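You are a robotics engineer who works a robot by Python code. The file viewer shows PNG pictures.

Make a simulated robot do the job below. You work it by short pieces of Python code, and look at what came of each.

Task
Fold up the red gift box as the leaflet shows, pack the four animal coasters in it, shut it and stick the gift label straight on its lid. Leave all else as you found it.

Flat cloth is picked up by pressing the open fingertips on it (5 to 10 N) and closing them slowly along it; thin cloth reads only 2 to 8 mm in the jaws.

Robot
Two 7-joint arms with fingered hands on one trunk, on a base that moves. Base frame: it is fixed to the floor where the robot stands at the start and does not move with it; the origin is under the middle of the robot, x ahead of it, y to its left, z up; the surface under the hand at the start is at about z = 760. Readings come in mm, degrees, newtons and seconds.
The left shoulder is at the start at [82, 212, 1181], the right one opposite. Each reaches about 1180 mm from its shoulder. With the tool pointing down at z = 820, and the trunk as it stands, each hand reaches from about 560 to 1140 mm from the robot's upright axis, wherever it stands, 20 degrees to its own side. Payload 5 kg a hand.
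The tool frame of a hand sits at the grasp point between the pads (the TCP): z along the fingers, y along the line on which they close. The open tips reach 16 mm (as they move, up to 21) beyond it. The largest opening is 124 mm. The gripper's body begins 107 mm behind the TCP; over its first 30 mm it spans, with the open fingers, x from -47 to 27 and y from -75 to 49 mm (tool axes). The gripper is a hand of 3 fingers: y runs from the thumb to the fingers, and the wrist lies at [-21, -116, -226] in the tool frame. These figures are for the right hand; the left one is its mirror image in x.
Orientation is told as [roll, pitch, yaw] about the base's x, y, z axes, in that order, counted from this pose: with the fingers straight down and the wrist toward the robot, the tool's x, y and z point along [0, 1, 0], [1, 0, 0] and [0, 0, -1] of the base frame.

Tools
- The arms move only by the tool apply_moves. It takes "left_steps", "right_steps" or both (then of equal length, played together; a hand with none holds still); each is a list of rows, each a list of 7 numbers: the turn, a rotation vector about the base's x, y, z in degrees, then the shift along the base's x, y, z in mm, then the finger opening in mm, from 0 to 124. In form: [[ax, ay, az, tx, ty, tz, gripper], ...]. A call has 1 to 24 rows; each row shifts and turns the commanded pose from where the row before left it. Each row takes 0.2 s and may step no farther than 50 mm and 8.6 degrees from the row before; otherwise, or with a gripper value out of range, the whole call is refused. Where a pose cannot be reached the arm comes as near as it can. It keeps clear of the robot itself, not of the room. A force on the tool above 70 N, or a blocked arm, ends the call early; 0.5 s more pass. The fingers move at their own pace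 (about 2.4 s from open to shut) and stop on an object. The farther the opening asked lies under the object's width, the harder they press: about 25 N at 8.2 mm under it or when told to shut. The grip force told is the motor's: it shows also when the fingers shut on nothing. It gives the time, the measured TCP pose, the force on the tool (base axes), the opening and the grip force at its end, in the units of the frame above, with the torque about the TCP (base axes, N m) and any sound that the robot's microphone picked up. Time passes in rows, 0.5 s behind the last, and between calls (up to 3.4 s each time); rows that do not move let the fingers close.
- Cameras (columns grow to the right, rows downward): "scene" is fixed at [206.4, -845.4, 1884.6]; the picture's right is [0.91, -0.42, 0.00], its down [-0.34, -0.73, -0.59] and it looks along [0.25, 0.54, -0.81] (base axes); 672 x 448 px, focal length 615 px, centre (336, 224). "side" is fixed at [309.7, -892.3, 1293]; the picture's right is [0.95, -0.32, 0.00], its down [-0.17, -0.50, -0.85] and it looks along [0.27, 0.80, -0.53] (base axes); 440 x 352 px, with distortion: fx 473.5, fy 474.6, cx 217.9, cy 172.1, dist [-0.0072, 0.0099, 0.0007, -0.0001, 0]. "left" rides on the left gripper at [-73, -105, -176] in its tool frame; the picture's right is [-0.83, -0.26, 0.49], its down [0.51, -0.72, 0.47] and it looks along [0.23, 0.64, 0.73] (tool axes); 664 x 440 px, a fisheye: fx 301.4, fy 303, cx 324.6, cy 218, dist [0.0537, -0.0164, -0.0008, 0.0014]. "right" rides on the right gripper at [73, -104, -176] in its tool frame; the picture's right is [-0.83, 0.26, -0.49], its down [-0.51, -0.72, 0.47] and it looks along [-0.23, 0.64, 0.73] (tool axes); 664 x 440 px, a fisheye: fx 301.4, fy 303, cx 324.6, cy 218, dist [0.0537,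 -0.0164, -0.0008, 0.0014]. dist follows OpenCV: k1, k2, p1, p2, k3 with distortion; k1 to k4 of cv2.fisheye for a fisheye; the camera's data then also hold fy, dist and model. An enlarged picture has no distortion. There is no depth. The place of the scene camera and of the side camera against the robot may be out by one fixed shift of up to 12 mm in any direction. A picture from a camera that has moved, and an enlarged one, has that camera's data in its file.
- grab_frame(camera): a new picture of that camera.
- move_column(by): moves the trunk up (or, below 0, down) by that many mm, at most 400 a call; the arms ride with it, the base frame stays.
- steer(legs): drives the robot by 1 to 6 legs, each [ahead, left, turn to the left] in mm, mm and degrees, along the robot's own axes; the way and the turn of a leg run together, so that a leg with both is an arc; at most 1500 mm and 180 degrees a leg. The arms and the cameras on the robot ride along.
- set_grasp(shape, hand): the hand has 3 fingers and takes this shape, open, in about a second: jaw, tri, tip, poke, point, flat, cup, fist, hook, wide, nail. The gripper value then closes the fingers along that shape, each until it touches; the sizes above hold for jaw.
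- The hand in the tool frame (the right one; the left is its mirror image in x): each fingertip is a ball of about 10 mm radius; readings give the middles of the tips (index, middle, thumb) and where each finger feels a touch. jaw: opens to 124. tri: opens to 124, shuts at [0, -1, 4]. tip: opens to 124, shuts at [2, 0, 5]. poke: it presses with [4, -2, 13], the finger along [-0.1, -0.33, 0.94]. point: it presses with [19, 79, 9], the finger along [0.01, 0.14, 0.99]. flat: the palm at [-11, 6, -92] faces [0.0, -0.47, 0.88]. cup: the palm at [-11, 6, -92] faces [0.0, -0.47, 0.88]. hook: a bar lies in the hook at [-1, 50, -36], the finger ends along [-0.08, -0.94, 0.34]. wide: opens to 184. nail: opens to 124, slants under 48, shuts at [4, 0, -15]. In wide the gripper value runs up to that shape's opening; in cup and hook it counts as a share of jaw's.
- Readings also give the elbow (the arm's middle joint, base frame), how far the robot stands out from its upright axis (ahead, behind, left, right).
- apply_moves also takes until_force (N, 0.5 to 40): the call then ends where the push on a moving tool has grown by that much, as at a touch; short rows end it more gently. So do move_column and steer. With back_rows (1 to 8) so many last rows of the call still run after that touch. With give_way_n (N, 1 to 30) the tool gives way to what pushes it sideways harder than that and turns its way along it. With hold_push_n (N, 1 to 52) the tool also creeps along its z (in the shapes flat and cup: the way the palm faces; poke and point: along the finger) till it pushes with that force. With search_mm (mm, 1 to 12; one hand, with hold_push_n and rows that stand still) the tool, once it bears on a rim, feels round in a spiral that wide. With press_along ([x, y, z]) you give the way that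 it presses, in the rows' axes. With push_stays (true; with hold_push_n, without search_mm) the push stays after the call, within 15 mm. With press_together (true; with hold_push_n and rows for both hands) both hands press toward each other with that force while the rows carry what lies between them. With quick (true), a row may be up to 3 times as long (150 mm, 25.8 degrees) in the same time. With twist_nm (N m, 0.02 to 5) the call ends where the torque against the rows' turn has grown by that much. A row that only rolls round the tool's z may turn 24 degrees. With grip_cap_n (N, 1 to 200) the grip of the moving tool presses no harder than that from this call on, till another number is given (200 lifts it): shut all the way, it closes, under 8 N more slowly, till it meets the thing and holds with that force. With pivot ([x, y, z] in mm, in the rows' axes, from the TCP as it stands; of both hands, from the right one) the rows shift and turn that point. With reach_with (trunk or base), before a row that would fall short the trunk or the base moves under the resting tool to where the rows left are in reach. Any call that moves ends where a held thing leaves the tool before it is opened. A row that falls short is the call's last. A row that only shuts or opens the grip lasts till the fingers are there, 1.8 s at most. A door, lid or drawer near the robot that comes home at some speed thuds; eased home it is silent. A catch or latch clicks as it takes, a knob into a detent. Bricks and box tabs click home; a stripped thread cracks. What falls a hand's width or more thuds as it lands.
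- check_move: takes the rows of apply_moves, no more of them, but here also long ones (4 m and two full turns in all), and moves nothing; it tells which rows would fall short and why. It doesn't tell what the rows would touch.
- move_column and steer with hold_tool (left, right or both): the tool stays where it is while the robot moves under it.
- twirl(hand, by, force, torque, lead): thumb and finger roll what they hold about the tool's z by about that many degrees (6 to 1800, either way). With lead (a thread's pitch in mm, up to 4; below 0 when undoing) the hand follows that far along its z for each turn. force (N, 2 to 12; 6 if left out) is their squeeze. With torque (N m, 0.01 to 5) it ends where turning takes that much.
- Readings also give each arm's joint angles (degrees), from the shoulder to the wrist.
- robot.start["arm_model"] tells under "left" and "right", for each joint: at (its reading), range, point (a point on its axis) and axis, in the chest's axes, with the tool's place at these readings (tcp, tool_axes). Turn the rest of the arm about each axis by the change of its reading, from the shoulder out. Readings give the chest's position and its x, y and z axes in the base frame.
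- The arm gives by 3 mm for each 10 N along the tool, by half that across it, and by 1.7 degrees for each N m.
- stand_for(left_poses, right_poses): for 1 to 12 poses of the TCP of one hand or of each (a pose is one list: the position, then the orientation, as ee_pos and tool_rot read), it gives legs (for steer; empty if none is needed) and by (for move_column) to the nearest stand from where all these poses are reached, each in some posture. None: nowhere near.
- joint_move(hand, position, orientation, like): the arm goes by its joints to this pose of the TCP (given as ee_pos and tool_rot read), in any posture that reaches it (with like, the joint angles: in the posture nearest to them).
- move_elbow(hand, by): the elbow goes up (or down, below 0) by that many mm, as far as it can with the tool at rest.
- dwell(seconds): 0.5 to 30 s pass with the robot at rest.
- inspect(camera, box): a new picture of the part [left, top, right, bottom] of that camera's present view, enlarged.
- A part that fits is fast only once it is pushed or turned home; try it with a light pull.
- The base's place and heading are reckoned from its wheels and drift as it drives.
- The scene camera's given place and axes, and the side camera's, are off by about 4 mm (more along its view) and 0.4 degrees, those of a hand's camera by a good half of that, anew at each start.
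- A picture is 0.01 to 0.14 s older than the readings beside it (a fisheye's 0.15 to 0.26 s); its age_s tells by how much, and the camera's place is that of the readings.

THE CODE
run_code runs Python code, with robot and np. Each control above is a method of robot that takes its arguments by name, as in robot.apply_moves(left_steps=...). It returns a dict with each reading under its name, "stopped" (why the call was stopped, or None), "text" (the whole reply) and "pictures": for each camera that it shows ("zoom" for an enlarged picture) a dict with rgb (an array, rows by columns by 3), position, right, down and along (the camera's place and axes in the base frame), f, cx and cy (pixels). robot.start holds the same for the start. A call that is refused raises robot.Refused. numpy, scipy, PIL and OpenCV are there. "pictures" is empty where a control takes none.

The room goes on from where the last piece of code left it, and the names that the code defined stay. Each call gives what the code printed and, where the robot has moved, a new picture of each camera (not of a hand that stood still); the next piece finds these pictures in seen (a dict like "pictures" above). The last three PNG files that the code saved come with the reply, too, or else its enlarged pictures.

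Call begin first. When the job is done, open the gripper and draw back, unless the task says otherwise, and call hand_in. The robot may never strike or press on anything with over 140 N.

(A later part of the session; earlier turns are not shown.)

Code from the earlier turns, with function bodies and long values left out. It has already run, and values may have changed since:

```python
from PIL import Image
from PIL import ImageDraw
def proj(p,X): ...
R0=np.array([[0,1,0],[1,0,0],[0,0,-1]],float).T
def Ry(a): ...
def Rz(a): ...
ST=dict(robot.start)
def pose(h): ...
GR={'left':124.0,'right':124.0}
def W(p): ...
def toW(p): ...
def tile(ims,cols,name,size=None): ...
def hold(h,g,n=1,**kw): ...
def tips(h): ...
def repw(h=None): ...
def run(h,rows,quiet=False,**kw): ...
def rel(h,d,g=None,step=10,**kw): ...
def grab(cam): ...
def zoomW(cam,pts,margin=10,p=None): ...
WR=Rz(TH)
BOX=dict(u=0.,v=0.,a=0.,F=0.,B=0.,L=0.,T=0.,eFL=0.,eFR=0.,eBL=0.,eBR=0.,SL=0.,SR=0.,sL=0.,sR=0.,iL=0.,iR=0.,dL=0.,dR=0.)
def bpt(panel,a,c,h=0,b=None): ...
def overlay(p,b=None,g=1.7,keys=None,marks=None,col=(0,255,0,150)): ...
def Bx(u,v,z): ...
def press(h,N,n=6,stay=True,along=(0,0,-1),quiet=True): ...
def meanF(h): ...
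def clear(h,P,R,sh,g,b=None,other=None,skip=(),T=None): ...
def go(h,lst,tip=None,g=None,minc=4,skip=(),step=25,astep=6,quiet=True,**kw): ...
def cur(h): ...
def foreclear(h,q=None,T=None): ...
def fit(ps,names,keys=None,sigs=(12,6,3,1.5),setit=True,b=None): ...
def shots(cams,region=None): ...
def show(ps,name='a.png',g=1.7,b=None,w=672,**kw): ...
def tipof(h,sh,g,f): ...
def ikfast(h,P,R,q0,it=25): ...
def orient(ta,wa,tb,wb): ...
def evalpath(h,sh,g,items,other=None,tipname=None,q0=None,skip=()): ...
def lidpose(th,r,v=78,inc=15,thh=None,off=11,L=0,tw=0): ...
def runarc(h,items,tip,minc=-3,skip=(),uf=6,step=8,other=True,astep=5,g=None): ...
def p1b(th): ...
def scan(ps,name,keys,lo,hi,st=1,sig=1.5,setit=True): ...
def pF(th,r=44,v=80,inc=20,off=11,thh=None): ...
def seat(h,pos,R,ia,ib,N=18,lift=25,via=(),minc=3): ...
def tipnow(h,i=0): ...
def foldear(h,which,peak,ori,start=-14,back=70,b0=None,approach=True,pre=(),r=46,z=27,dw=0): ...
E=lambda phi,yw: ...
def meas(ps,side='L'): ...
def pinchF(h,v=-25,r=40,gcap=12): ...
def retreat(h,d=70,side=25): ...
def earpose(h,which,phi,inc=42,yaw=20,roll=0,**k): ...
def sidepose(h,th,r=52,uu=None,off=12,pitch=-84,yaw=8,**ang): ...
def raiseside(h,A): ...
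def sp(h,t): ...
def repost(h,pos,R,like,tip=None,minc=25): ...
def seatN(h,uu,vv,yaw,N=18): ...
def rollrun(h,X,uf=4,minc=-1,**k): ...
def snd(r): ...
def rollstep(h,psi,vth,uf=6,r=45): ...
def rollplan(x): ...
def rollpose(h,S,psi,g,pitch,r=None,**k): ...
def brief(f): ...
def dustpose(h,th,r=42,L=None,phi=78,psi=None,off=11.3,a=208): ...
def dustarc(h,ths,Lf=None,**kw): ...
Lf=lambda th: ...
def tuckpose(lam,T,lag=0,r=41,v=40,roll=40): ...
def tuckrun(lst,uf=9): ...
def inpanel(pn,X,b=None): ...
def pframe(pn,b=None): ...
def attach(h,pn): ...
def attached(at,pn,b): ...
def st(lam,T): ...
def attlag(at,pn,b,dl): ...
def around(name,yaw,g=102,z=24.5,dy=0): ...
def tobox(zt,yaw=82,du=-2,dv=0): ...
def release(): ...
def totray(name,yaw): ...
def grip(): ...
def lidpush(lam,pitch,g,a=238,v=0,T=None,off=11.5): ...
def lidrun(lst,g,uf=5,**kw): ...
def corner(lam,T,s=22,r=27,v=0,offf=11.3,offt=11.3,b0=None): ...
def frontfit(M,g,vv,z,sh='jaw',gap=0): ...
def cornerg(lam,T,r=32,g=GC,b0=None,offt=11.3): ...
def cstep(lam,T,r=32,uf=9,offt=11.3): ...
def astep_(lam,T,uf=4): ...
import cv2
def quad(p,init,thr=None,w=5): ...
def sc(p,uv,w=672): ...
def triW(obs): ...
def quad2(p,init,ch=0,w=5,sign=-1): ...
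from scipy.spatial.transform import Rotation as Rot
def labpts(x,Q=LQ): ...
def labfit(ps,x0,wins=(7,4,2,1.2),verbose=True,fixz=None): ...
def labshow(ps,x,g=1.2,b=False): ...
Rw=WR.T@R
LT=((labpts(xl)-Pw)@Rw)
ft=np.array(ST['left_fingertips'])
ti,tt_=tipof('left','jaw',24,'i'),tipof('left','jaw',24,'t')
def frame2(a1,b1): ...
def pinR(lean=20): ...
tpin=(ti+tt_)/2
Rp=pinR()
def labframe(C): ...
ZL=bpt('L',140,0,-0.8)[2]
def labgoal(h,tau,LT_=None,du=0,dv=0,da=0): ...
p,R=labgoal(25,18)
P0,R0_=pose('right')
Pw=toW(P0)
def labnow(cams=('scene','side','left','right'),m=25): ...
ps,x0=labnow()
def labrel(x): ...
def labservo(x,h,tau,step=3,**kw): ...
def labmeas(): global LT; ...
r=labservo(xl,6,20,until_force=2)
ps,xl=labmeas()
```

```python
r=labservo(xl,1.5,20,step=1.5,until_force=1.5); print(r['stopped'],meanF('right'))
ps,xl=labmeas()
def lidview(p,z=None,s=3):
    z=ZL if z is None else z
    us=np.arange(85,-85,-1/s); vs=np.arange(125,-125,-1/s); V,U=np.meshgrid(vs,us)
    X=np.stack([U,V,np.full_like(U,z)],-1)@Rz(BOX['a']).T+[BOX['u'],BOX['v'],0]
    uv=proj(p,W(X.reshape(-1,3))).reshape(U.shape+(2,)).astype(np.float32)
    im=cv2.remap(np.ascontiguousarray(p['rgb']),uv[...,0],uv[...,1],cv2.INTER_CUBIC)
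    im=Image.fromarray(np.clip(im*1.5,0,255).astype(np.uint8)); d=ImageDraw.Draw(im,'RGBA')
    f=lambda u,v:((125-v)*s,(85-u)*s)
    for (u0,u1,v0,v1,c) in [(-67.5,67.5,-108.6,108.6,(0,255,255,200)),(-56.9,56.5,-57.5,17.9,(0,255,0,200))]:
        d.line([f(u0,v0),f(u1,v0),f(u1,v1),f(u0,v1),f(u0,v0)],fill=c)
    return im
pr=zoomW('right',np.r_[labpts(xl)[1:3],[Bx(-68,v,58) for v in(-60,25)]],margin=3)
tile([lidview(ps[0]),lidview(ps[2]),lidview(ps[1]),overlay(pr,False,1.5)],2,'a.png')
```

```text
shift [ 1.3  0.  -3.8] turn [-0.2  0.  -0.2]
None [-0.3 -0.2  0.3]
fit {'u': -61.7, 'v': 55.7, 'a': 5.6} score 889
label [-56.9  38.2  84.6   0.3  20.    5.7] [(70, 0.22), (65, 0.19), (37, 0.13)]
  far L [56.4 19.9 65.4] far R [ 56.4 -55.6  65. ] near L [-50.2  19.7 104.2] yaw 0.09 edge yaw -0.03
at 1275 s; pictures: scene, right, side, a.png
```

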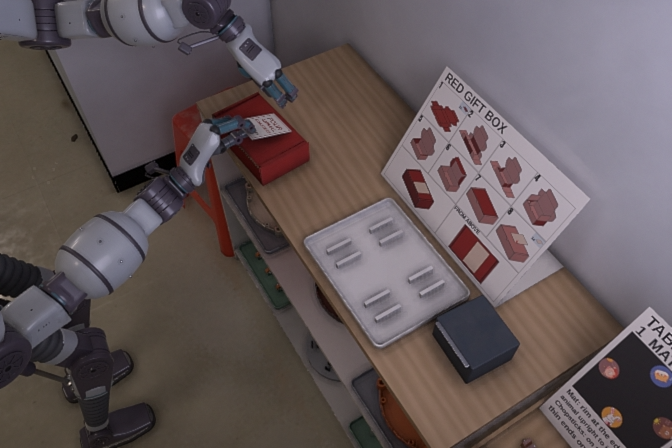

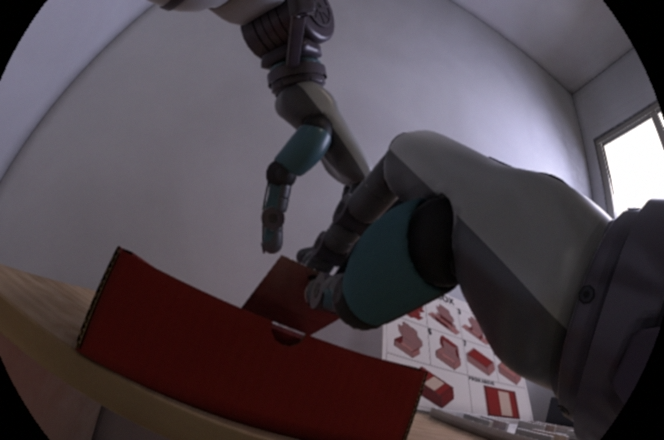

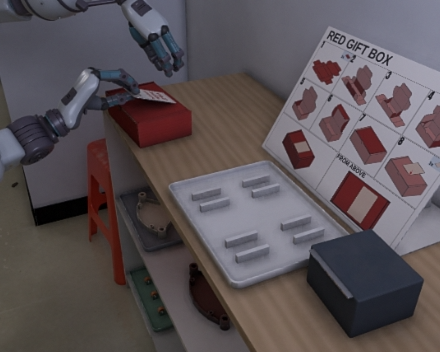

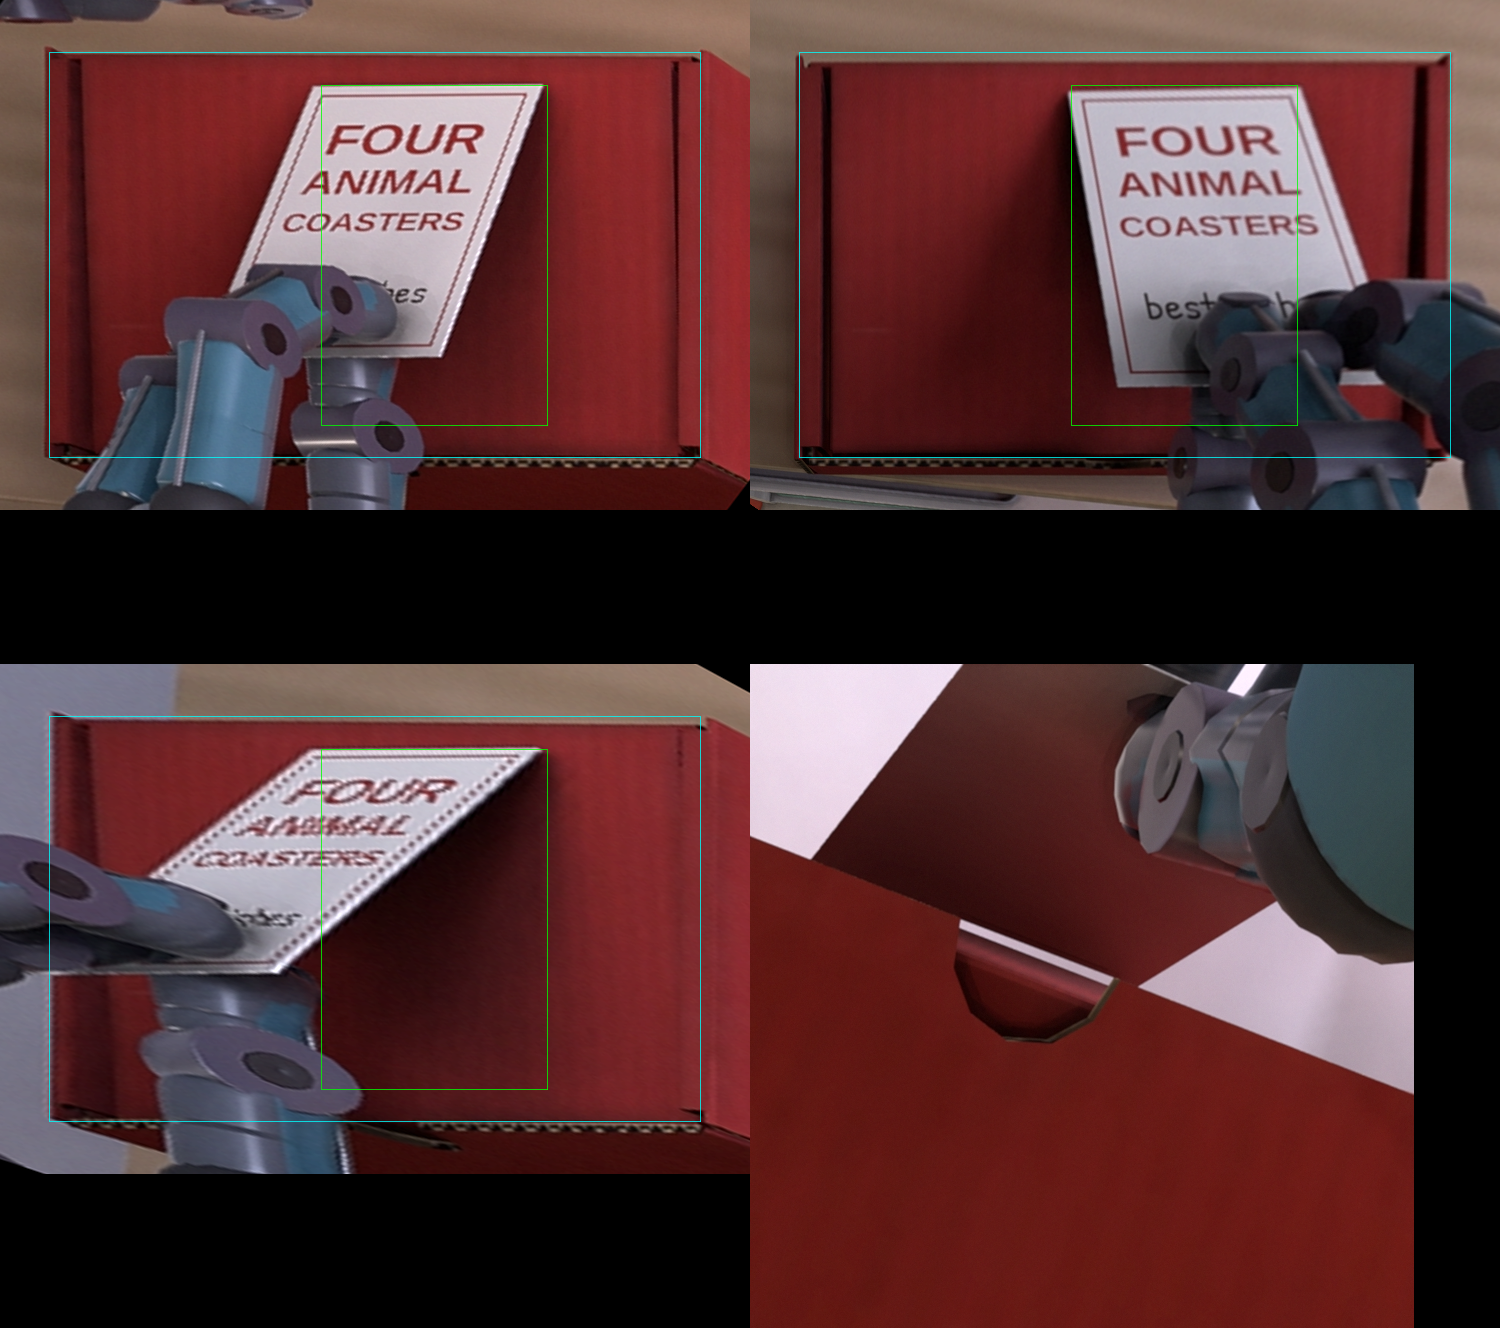

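```python
ub=Rz(BOX['a'])@np.array([1,0,0.]); vb=Rz(BOX['a'])@np.array([0,1,0.])
r=rel('right',-vb*0.8+ub*0.3+np.array([0,0,-2.2]),step=0.8,until_force=1.5,quiet=True); print(r['stopped'],meanF('right'),r.get('heard'))
pr=zoomW('right',np.r_[labpts(xl)[1:3],[Bx(-68,v,58) for v in(-60,25)]],margin=3)
ps,xl=labmeas()
Rp=pinR()
pc=Bx(56.5-11*0.94+3.6,-19.8,ZL+11*0.342+10)
go('left',[(pc+[0,0,30],Rp),(pc+[0,0,9],Rp)],tip=tpin,minc=8,step=10)
print(inpanel('base',tips('left')), clear('left',*pose('left'),'jaw',24,other=cur('right'))[:4])
ps2=[zoomW(c,labpts(xl),margin=12) for c in('scene','side','left')]
ims=[overlay(p,False,1.3) for p in ps2+[pr]]; ims[1]=ims[1].resize((664,530)); tile(ims,2,'a.png')
```

```text
None [0.5 0.3 0.1] None
fit {'u': -61.7, 'v': 55.7, 'a': 5.6} score 882
label [-55.2  37.   83.7   0.3  20.    5.7] [(70, 0.25), (65, 0.17), (38, 0.15)]
  far L [58.  18.6 64.6] far R [ 57.9 -56.9  64.2] near L [-48.7  18.5 103.3] yaw 0.03 edge yaw -0.07
[[ 49.7 -39.   88.2]
 [ 69.5 -34.2  96.9]
 [ 49.1   7.3  89.2]] [(14.5, 'ttip', 'L'), (14.9, 'itip', 'L'), (19.4, 'ttip', 'B'), (19.8, 'itip', 'B')]
at 1278 s; pictures: scene, left, side, a.png
```

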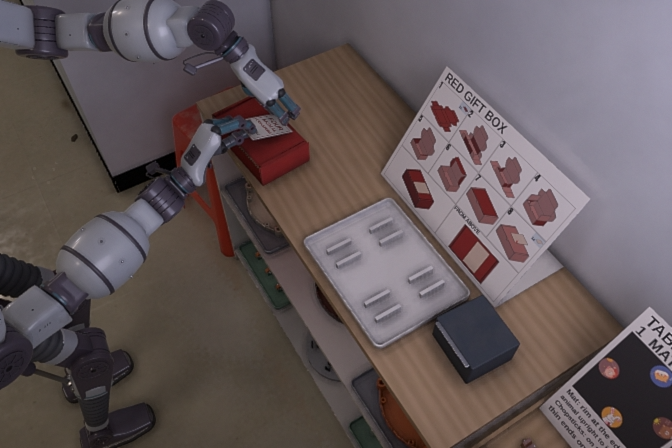

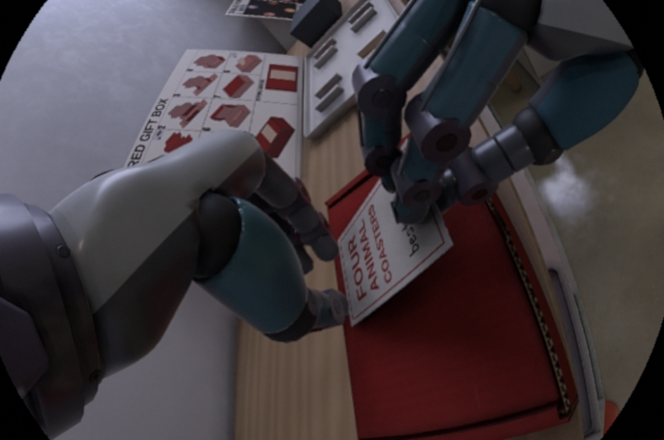

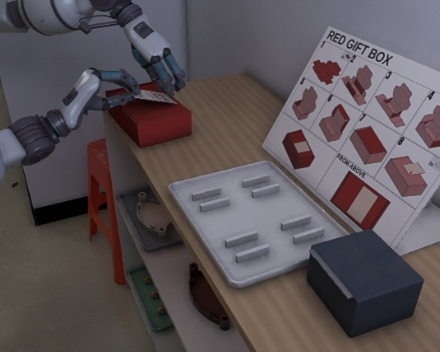

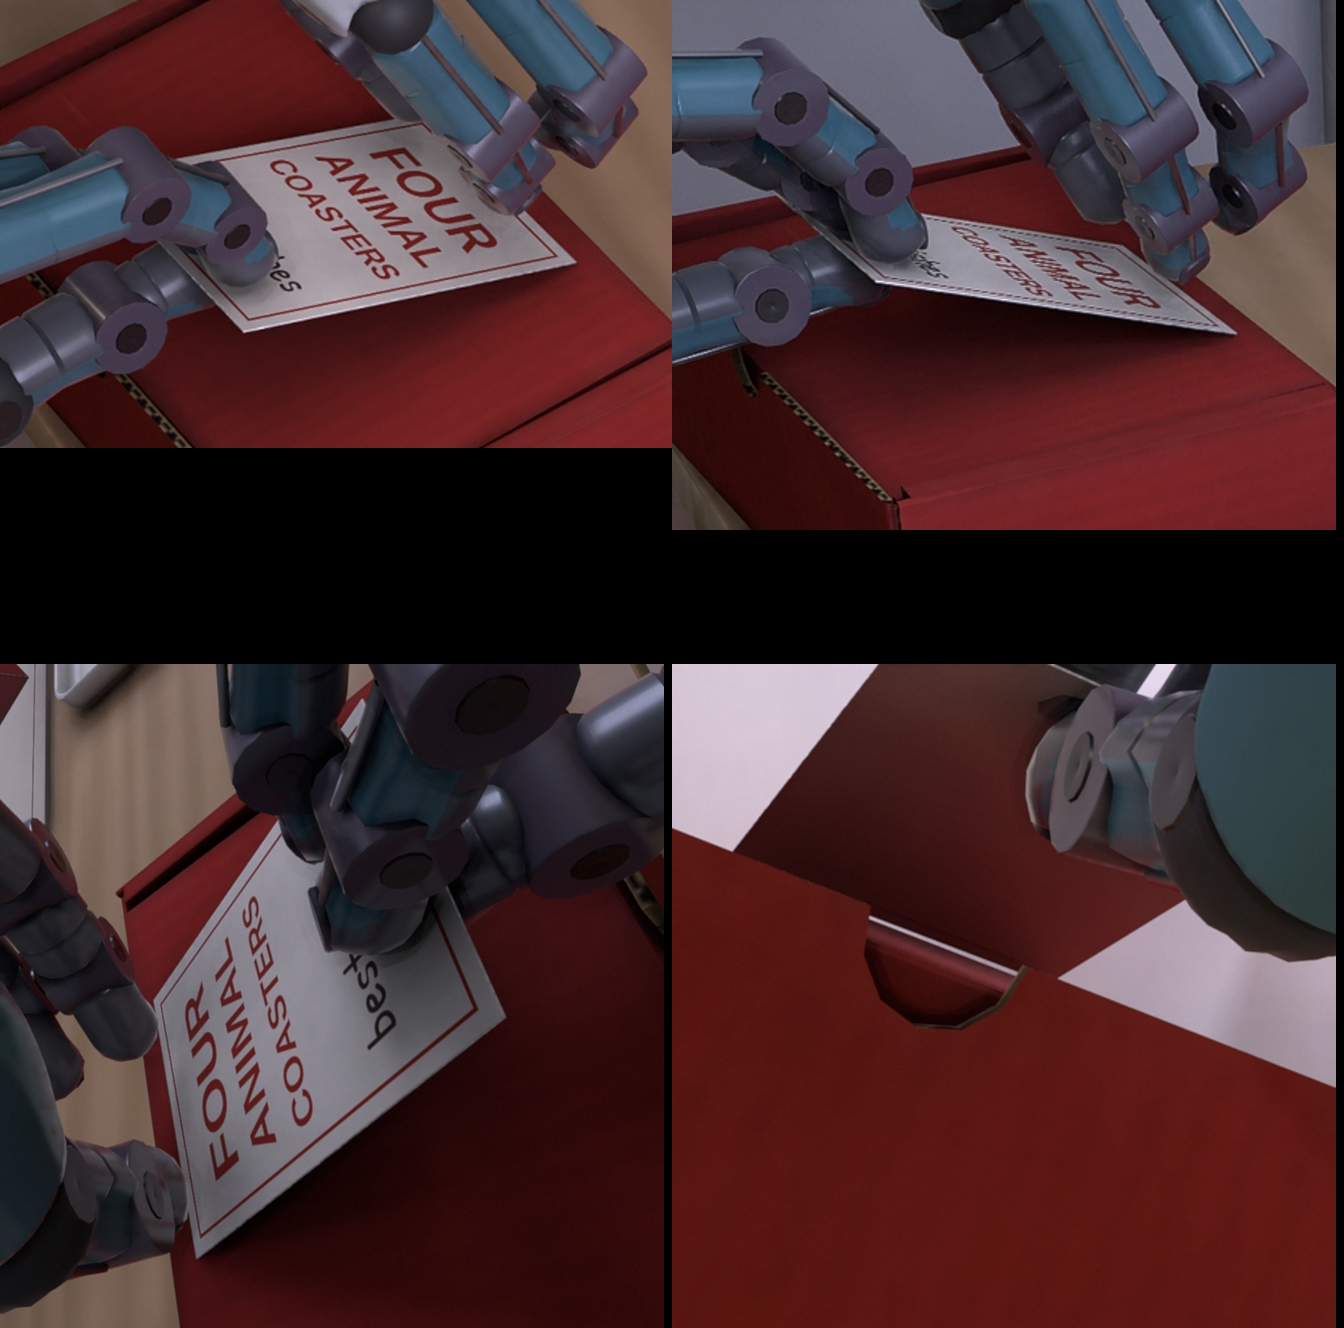

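```python
for h in ('left','right'):
    repw(h)
print(BOX, ZL, pc, tpin)
```

```text
left W [-9.3 45.1 94.9] rpy [ 19.4  -4.1 -75.1] F [ 0.4 -0.1 -0.6] w 24.7 ff 0.0 jaw 
   tips [[-8.4, 21.8, 89.2], [10.8, 28.5, 97.9], [-13.5, 67.8, 90.2]] elb [-412.  457.  218.] q [ 51  34 -43 105  52 -60 -35]
right W [-104.9   29.9  103.5] rpy [ 13.9 -73.2  -6.1] F [ 1.2 -0.   0.5] w 0.0 ff 8.7 jaw 
   tips [[-99.2, 39.3, 109.8], [-96.2, 15.2, 110.0], [-105.0, 31.2, 94.1]] elb [-753. -202.   82.] q [  6   2 -26 104  37  27 -41]
{'u': -61.654620918154954, 'v': 55.687499876961425, 'a': 5.6188556701661145, 'F': 89.99879746677681, 'B': 90.7089938130587, 'L': 90.64442980312977, 'T': 90, 'eFL': 88.83056649965323, 'eFR': 86.79834387967298, 'eBL': 90.619563956618, 'eBR': 87.4099085771764, 'SL': 88, 'SR': 88, 'sL': 90, 'sR': 90, 'iL': 90, 'iR': 90, 'dL': 87.1523647307455, 'dR': 85.95085433843151} 64.85873552857437 [-10.2  40.9  78.6] [-4.  -0.5  4.2]
at 1278 s; pictures: none, as the robot has not moved
```

```python
ps,x=labmeas(); labshow(ps,x)
z=shots(('scene','side','left','right'))
print(type(z))
```

```text
fit {'u': -61.8, 'v': 54.6, 'a': 5.7} score 772
label [-55.2  36.8  83.8   0.1  19.9   5.5] [(57, 0.34), (70, 0.18), (48, 0.54)]
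  far L [58.3 19.3 64.5] far R [ 58.1 -56.2  64.4] near L [-48.4  19.6 103.2] yaw -0.11 edge yaw -0.15
<class 'list'>
at 1278 s; pictures: a.png
```

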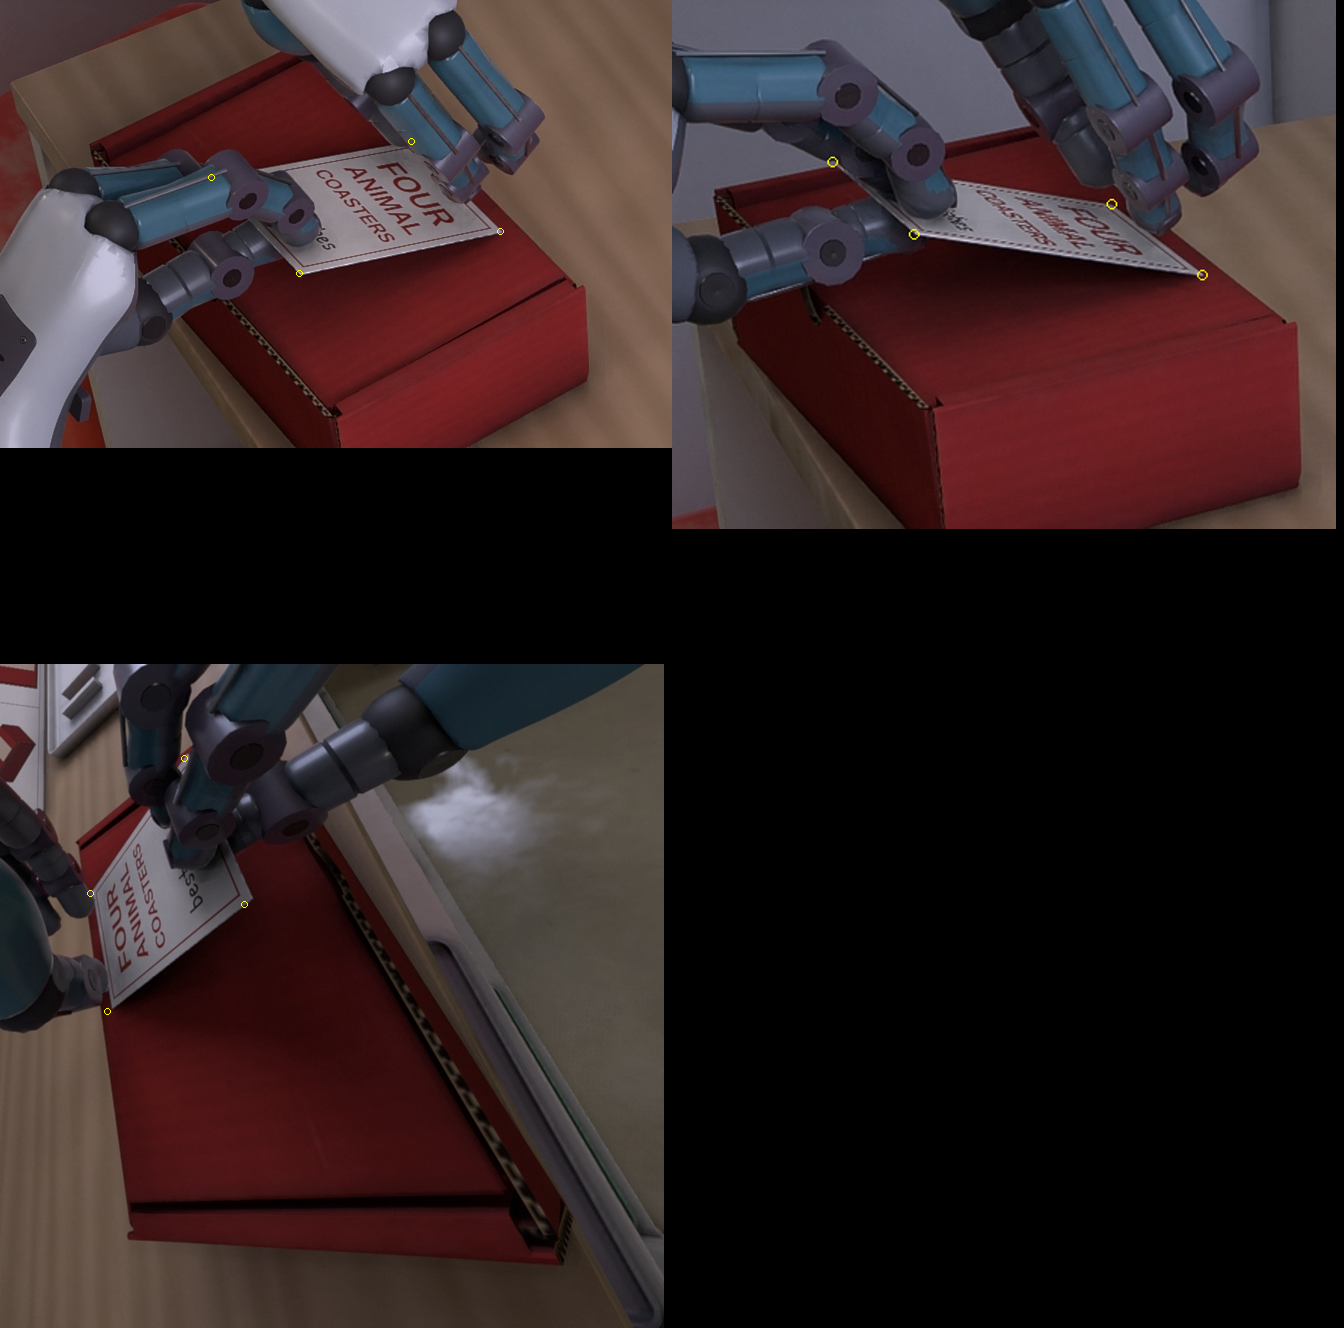

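```python
p=z[0]
Image.fromarray(p['rgb']).resize((1344,896),Image.BICUBIC).save('a.png')
```

```text
at 1278 s; pictures: a.png
```

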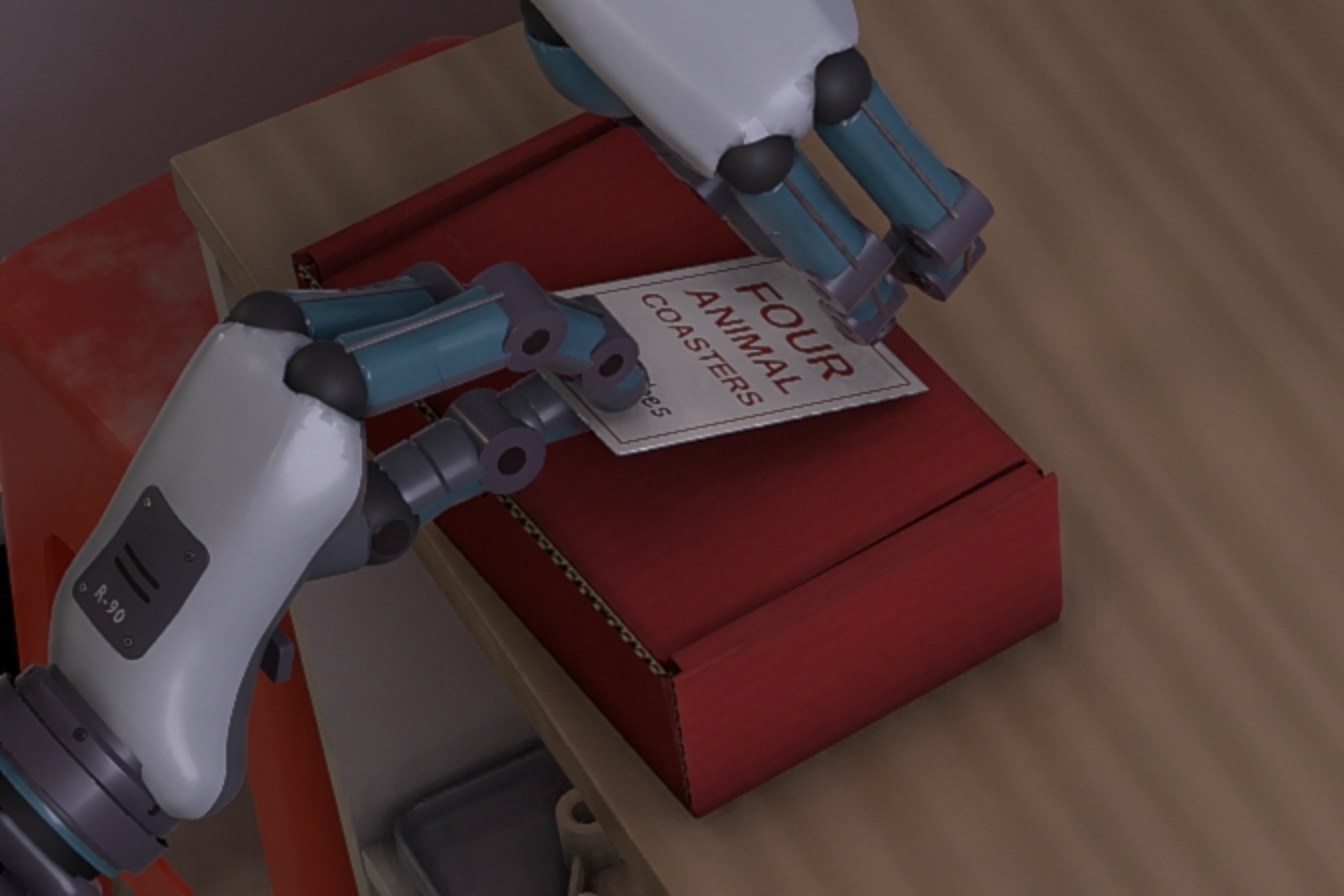

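```python
p=grab('scene')
Image.fromarray(p['rgb']).resize((1344,896),Image.BICUBIC).save('a.png')
import os
print([f for f in os.listdir('.') if f.endswith('.png')])
```

```text
['a.png', 'c.png', 'tmp.png', 'b.png']
at 1278 s; pictures: a.png
```

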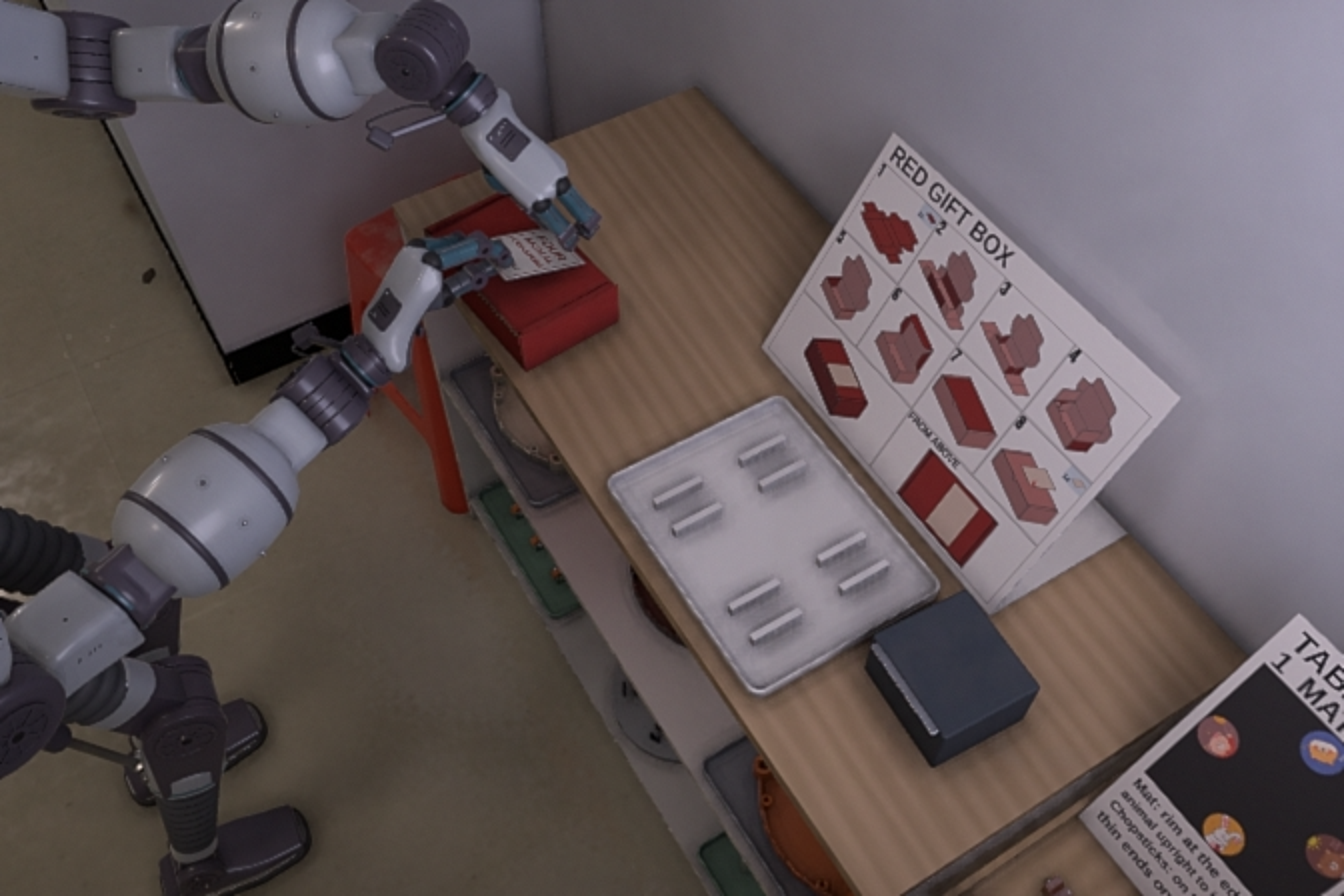

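```python
r=rel('right',-1.3*ub-0.8*vb+[0,0,-1.3],step=1,quiet=True); repw('right')
r=rel('left',-3.0*vb-3.0*ub,step=2,quiet=True); repw('left')
ps,x=labmeas()
def brel(X): return np.round((np.asarray(X)-[BOX['u'],BOX['v'],0])@Rz(BOX['a']),1)
print(brel(tips('left')), brel(tips('right')))
pr=zoomW('right',labpts(x)[1:3],margin=30)
ims=[overlay(p,False,1.2,marks=labpts(x)) for p in ps]+[overlay(pr,False,1.8)]
tile(ims,2,'a.png')
```

```text
right W [-105.3   28.9  101.8] rpy [ 14.  -73.2  -6.2] F [-0.7 -0.5  0.2] w 0.0 ff 7.9 jaw 
   tips [[-99.6, 38.2, 108.1], [-96.7, 14.1, 108.3], [-105.4, 30.1, 92.4]] elb [-752. -205.   83.] q [  5   2 -26 104  37  27 -40]
left W [-11.5  41.5  92.8] rpy [ 19.4  -4.1 -75.1] F [ 0.8  0.  -0.3] w 24.7 ff 0.0 jaw 
   tips [[-10.6, 18.2, 87.1], [8.6, 24.9, 95.8], [-15.8, 64.2, 88.1]] elb [-411.  455.  216.] q [ 51  33 -43 105  51 -60 -34]
fit {'u': -62.3, 'v': 55.0, 'a': 6.0} score 716
label [-56.9  36.4  82.2   0.2  19.1   5.6] [(53, 0.43), (68, 0.19), (46, 0.45)]
  far L [57.3 18.3 63.7] far R [ 56.7 -57.2  63.5] near L [-49.9  19.1 100.9] yaw -0.41 edge yaw -0.50
[[ 47.5 -42.   87.1]
 [ 67.3 -37.4  95.8]
 [ 47.2   4.3  88.1]] [[-38.7 -12.8 108.1]
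 [-38.3 -37.1 108.3]
 [-45.3 -20.2  92.4]]
at 1280 s; pictures: scene, left, side, a.png
```

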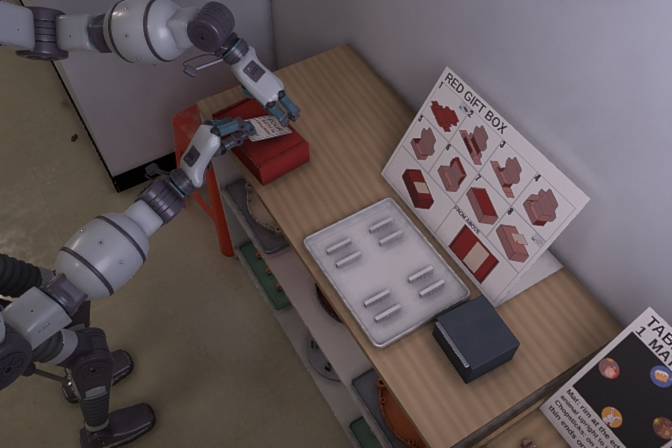

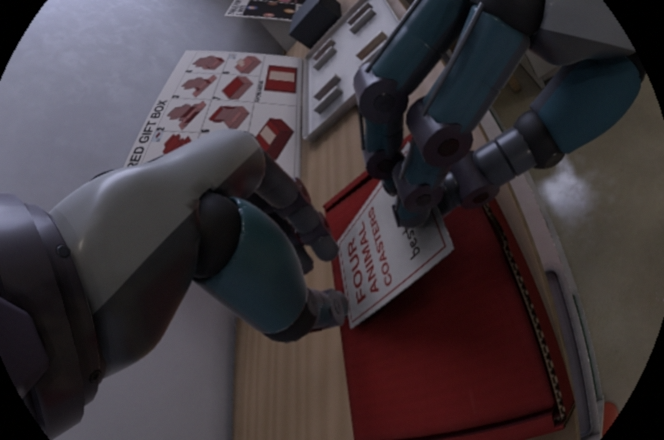

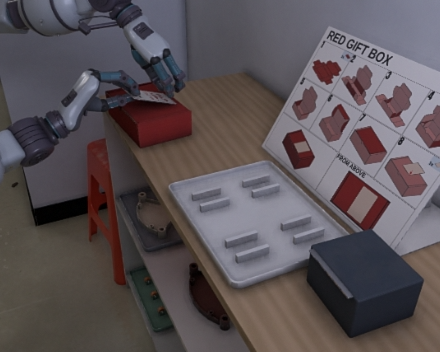

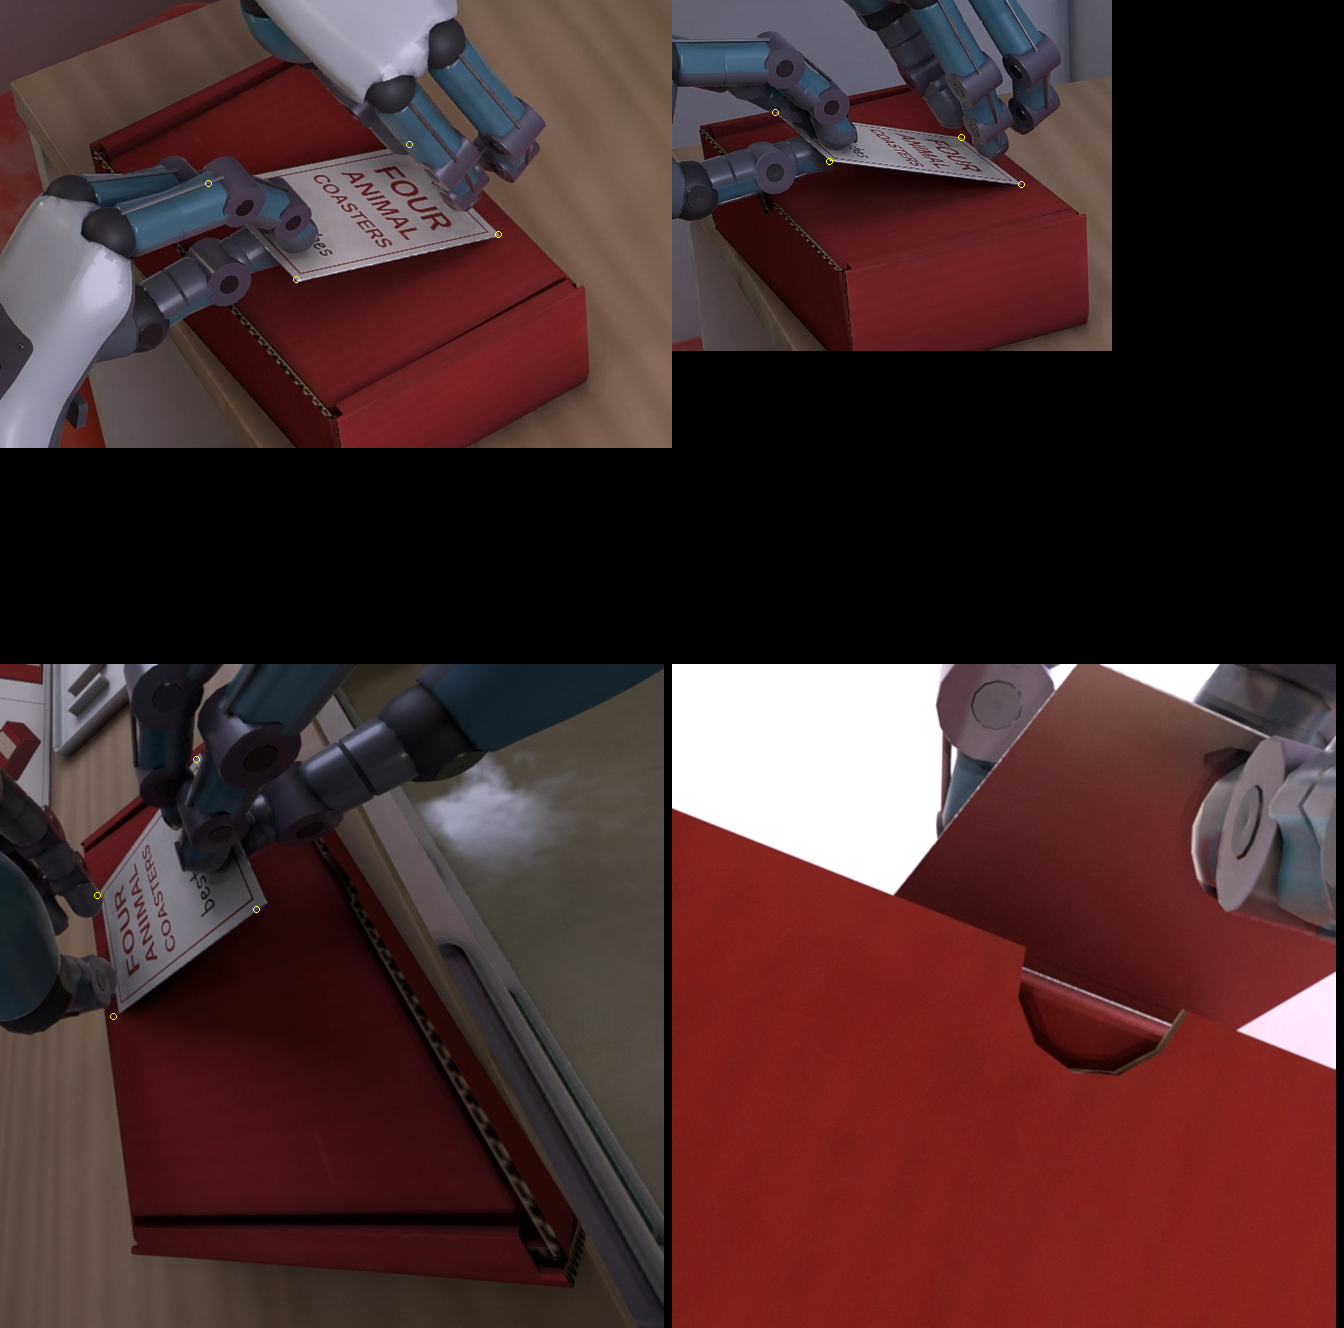

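```python
r=rel('left',[0,0,-5],step=2.5,quiet=True,until_force=1.5); print(r['stopped']); repw('left')
r=rel('left',[0,0,-7],step=0.7,quiet=True,until_force=1.3); print(r['stopped']); repw('left'); repw('right')
print(meanF('left'),meanF('right'))
print(brel(tips('left')))
ps,x=labmeas()
tile([overlay(p,False,1.2,marks=labpts(x)) for p in ps],2,'a.png')
```

```text
None
left W [-13.   40.9  90.1] rpy [ 19.4  -4.1 -75.1] F [-0.3  0.3 -0.4] w 24.7 ff 0.1 jaw 
   tips [[-12.1, 17.6, 84.4], [7.1, 24.3, 93.1], [-17.3, 63.6, 85.4]] elb [-414.  455.  217.] q [ 51  33 -43 105  51 -60 -34]
stopped in row 5 (left hand): the force on the tool changed by as much as was asked; the commanded pose now lies on the row's line, as far along as the tool got
left W [-12.2  40.   88.3] rpy [ 19.4  -4.1 -75.1] F [-0.3 -0.1  1.4] w 22.4 ff 0.0 jaw 
   tips [[-11.3, 16.7, 82.6], [7.9, 23.4, 91.3], [-15.8, 62.8, 83.0]] elb [-414.  452.  212.] q [ 51  33 -43 105  51 -60 -34]
STOPPED stopped in row 5 (left hand): the force on the tool changed by as much as was asked; the commanded pose now lies on the row's line, as far along as the tool got
right W [-105.2   28.9  101.8] rpy [ 14.  -73.2  -6.2] F [ 0.1 -0.1 -1. ] w 0.0 ff 8.1 jaw 
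   tips [[-99.5, 38.2, 108.1], [-96.6, 14.1, 108.3], [-105.3, 30.1, 92.4]] elb [-752. -205.   83.] q [  5   2 -26 104  37  27 -40]
STOPPED stopped in row 5 (left hand): the force on the tool changed by as much as was asked; the commanded pose now lies on the row's line, as far along as the tool got
[ 0.1 -0.1  1. ] [-0.2 -0.2  0.2]
[[ 46.6 -43.4  82.8]
 [ 66.5 -38.8  91.5]
 [ 46.6   2.9  83.6]]
fit {'u': -61.8, 'v': 55.8, 'a': 5.7} score 785
label [-57.   35.9  82.3   0.8  19.2   5.7] [(50, 0.22), (55, 0.15), (29, 0.08)]
  far L [56.6 17.4 64.1] far R [ 56.1 -58.1  63.1] near L [-50.6  17.5 101.5] yaw -0.06 edge yaw -0.33
at 1284 s; pictures: scene, left, side, a.png
```

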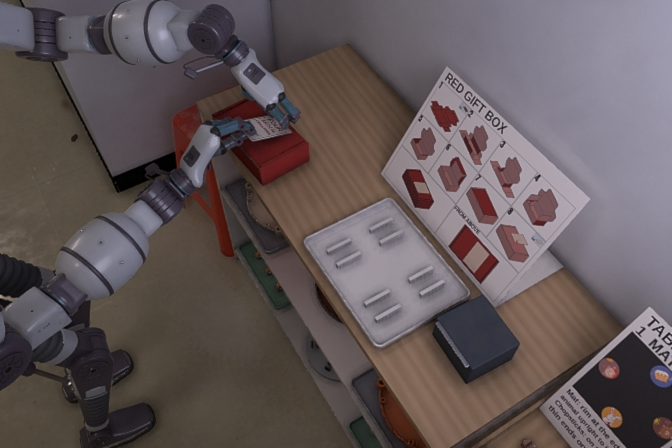

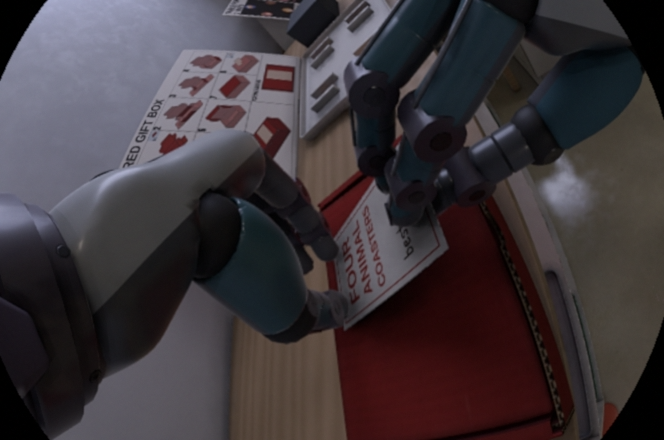

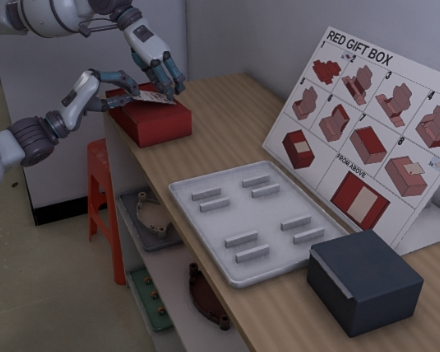

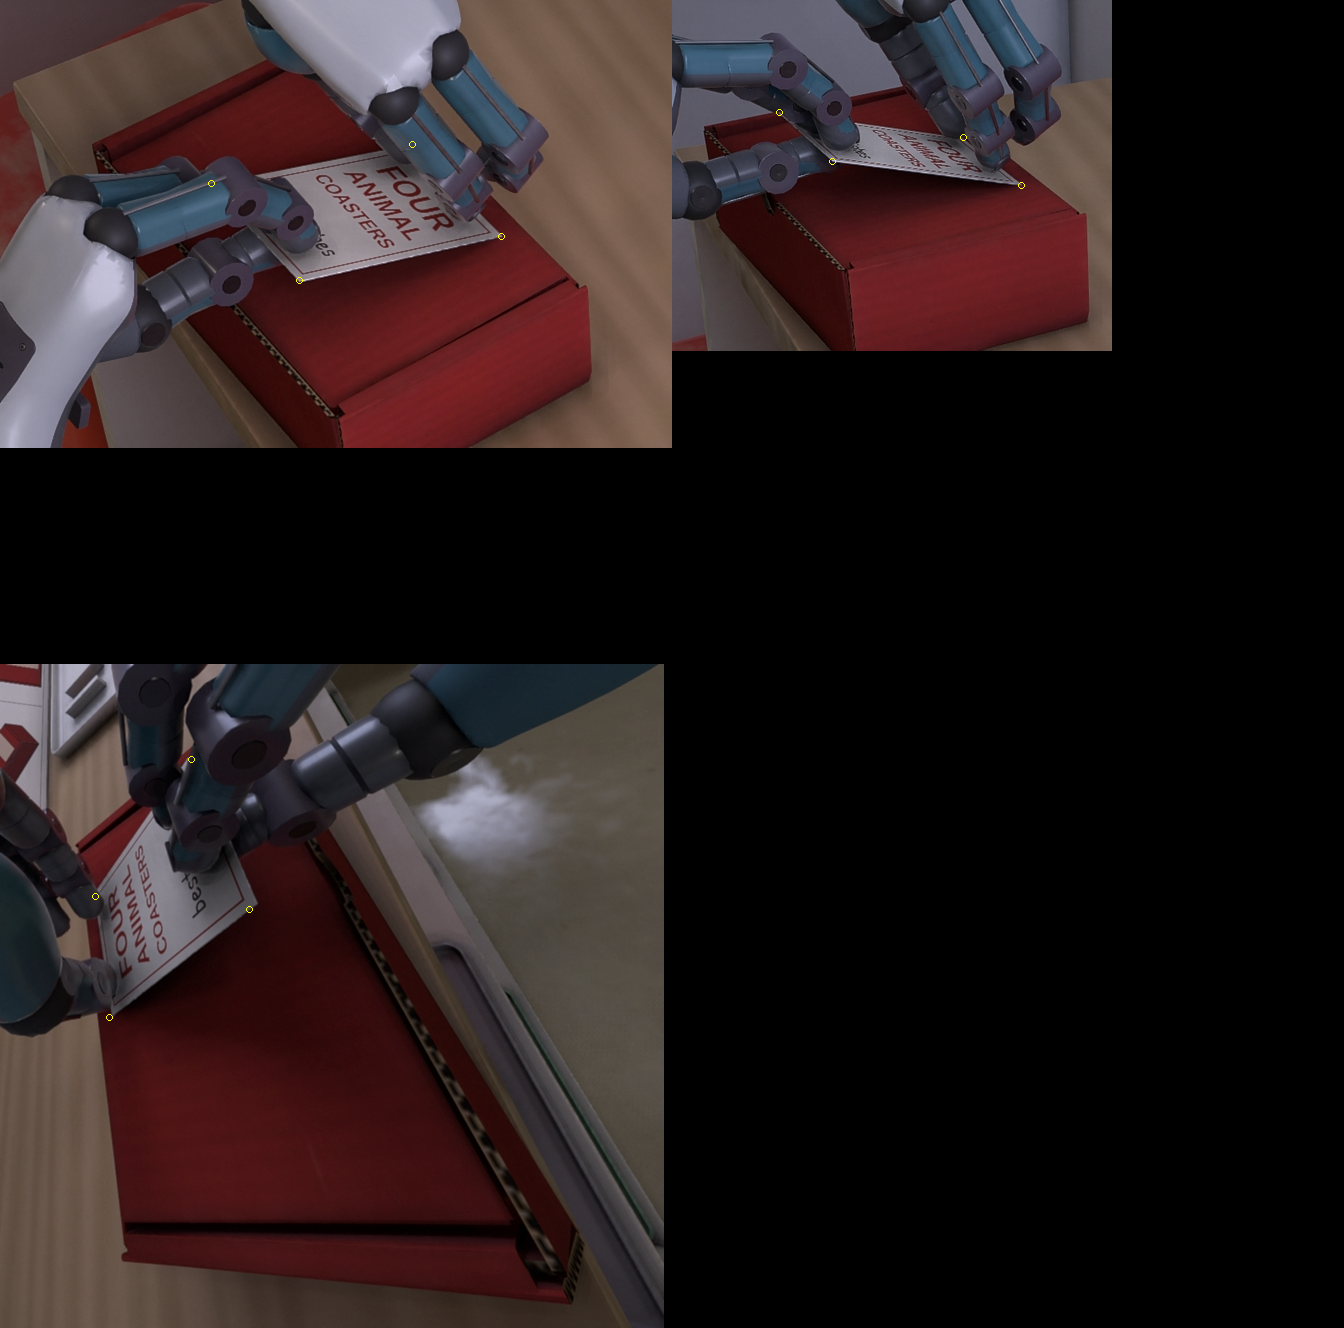

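```python
r=press('left',1.8,n=5); repw('left')
r=run('right',[list(map(float,[0,0,0,0,0,1.0,g])) for g in (4,7,10,12)]+[[0,0,0,0,0,0,12]],quiet=True); GR['right']=12; repw('right'); repw('left')
print(brel(tips('right')))
ps=shots(('scene','side','left')); x=labfit(ps,x); labrel(x)
tile([overlay(p,False,1.2,marks=labpts(x)) for p in ps],2,'a.png')
```

```text
left W [-12.2  40.1  88.6] rpy [ 19.4  -4.1 -75.2] F [0.6 0.  1.3] w 23.5 ff 0.1 jaw 
   tips [[-11.4, 16.8, 82.9], [7.9, 23.4, 91.6], [-16.1, 62.8, 83.7]] elb [-410.  453.  215.] q [ 51  33 -43 105  51 -60 -34]
right W [-105.8   29.2  106.5] rpy [ 14.  -73.2  -6.2] F [-0.5 -0.1  0. ] w 12.9 ff 0.1 jaw 
   tips [[-97.7, 38.0, 120.3], [-94.7, 14.5, 119.1], [-107.0, 31.0, 87.9]] elb [-754. -203.   83.] q [  5   2 -26 105  37  26 -41]
left W [-11.6  39.6  87. ] rpy [ 19.3  -4.2 -75.1] F [ 0.4 -0.8  0.3] w 23.0 ff 0.0 jaw 
   tips [[-12.0, 17.2, 81.5], [8.4, 23.3, 89.6], [-16.1, 59.8, 82.5]] elb [-414.  453.  216.] q [ 51  33 -43 105  51 -59 -35]
[[-37.5 -14.1 120.3]
 [-36.8 -37.8 119.1]
 [-47.4 -20.1  87.9]]
label [-59.   35.7  81.9   1.   18.5   5.2] [(52, 0.2), (73, 0.21), (36, 0.13)]
  far L [55.2 17.  64.5] far R [ 54.1 -58.5  63.3] near L [-52.5  18.  100.5] yaw -0.52 edge yaw -0.86
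at 1286 s; pictures: scene, right, side, a.png
```

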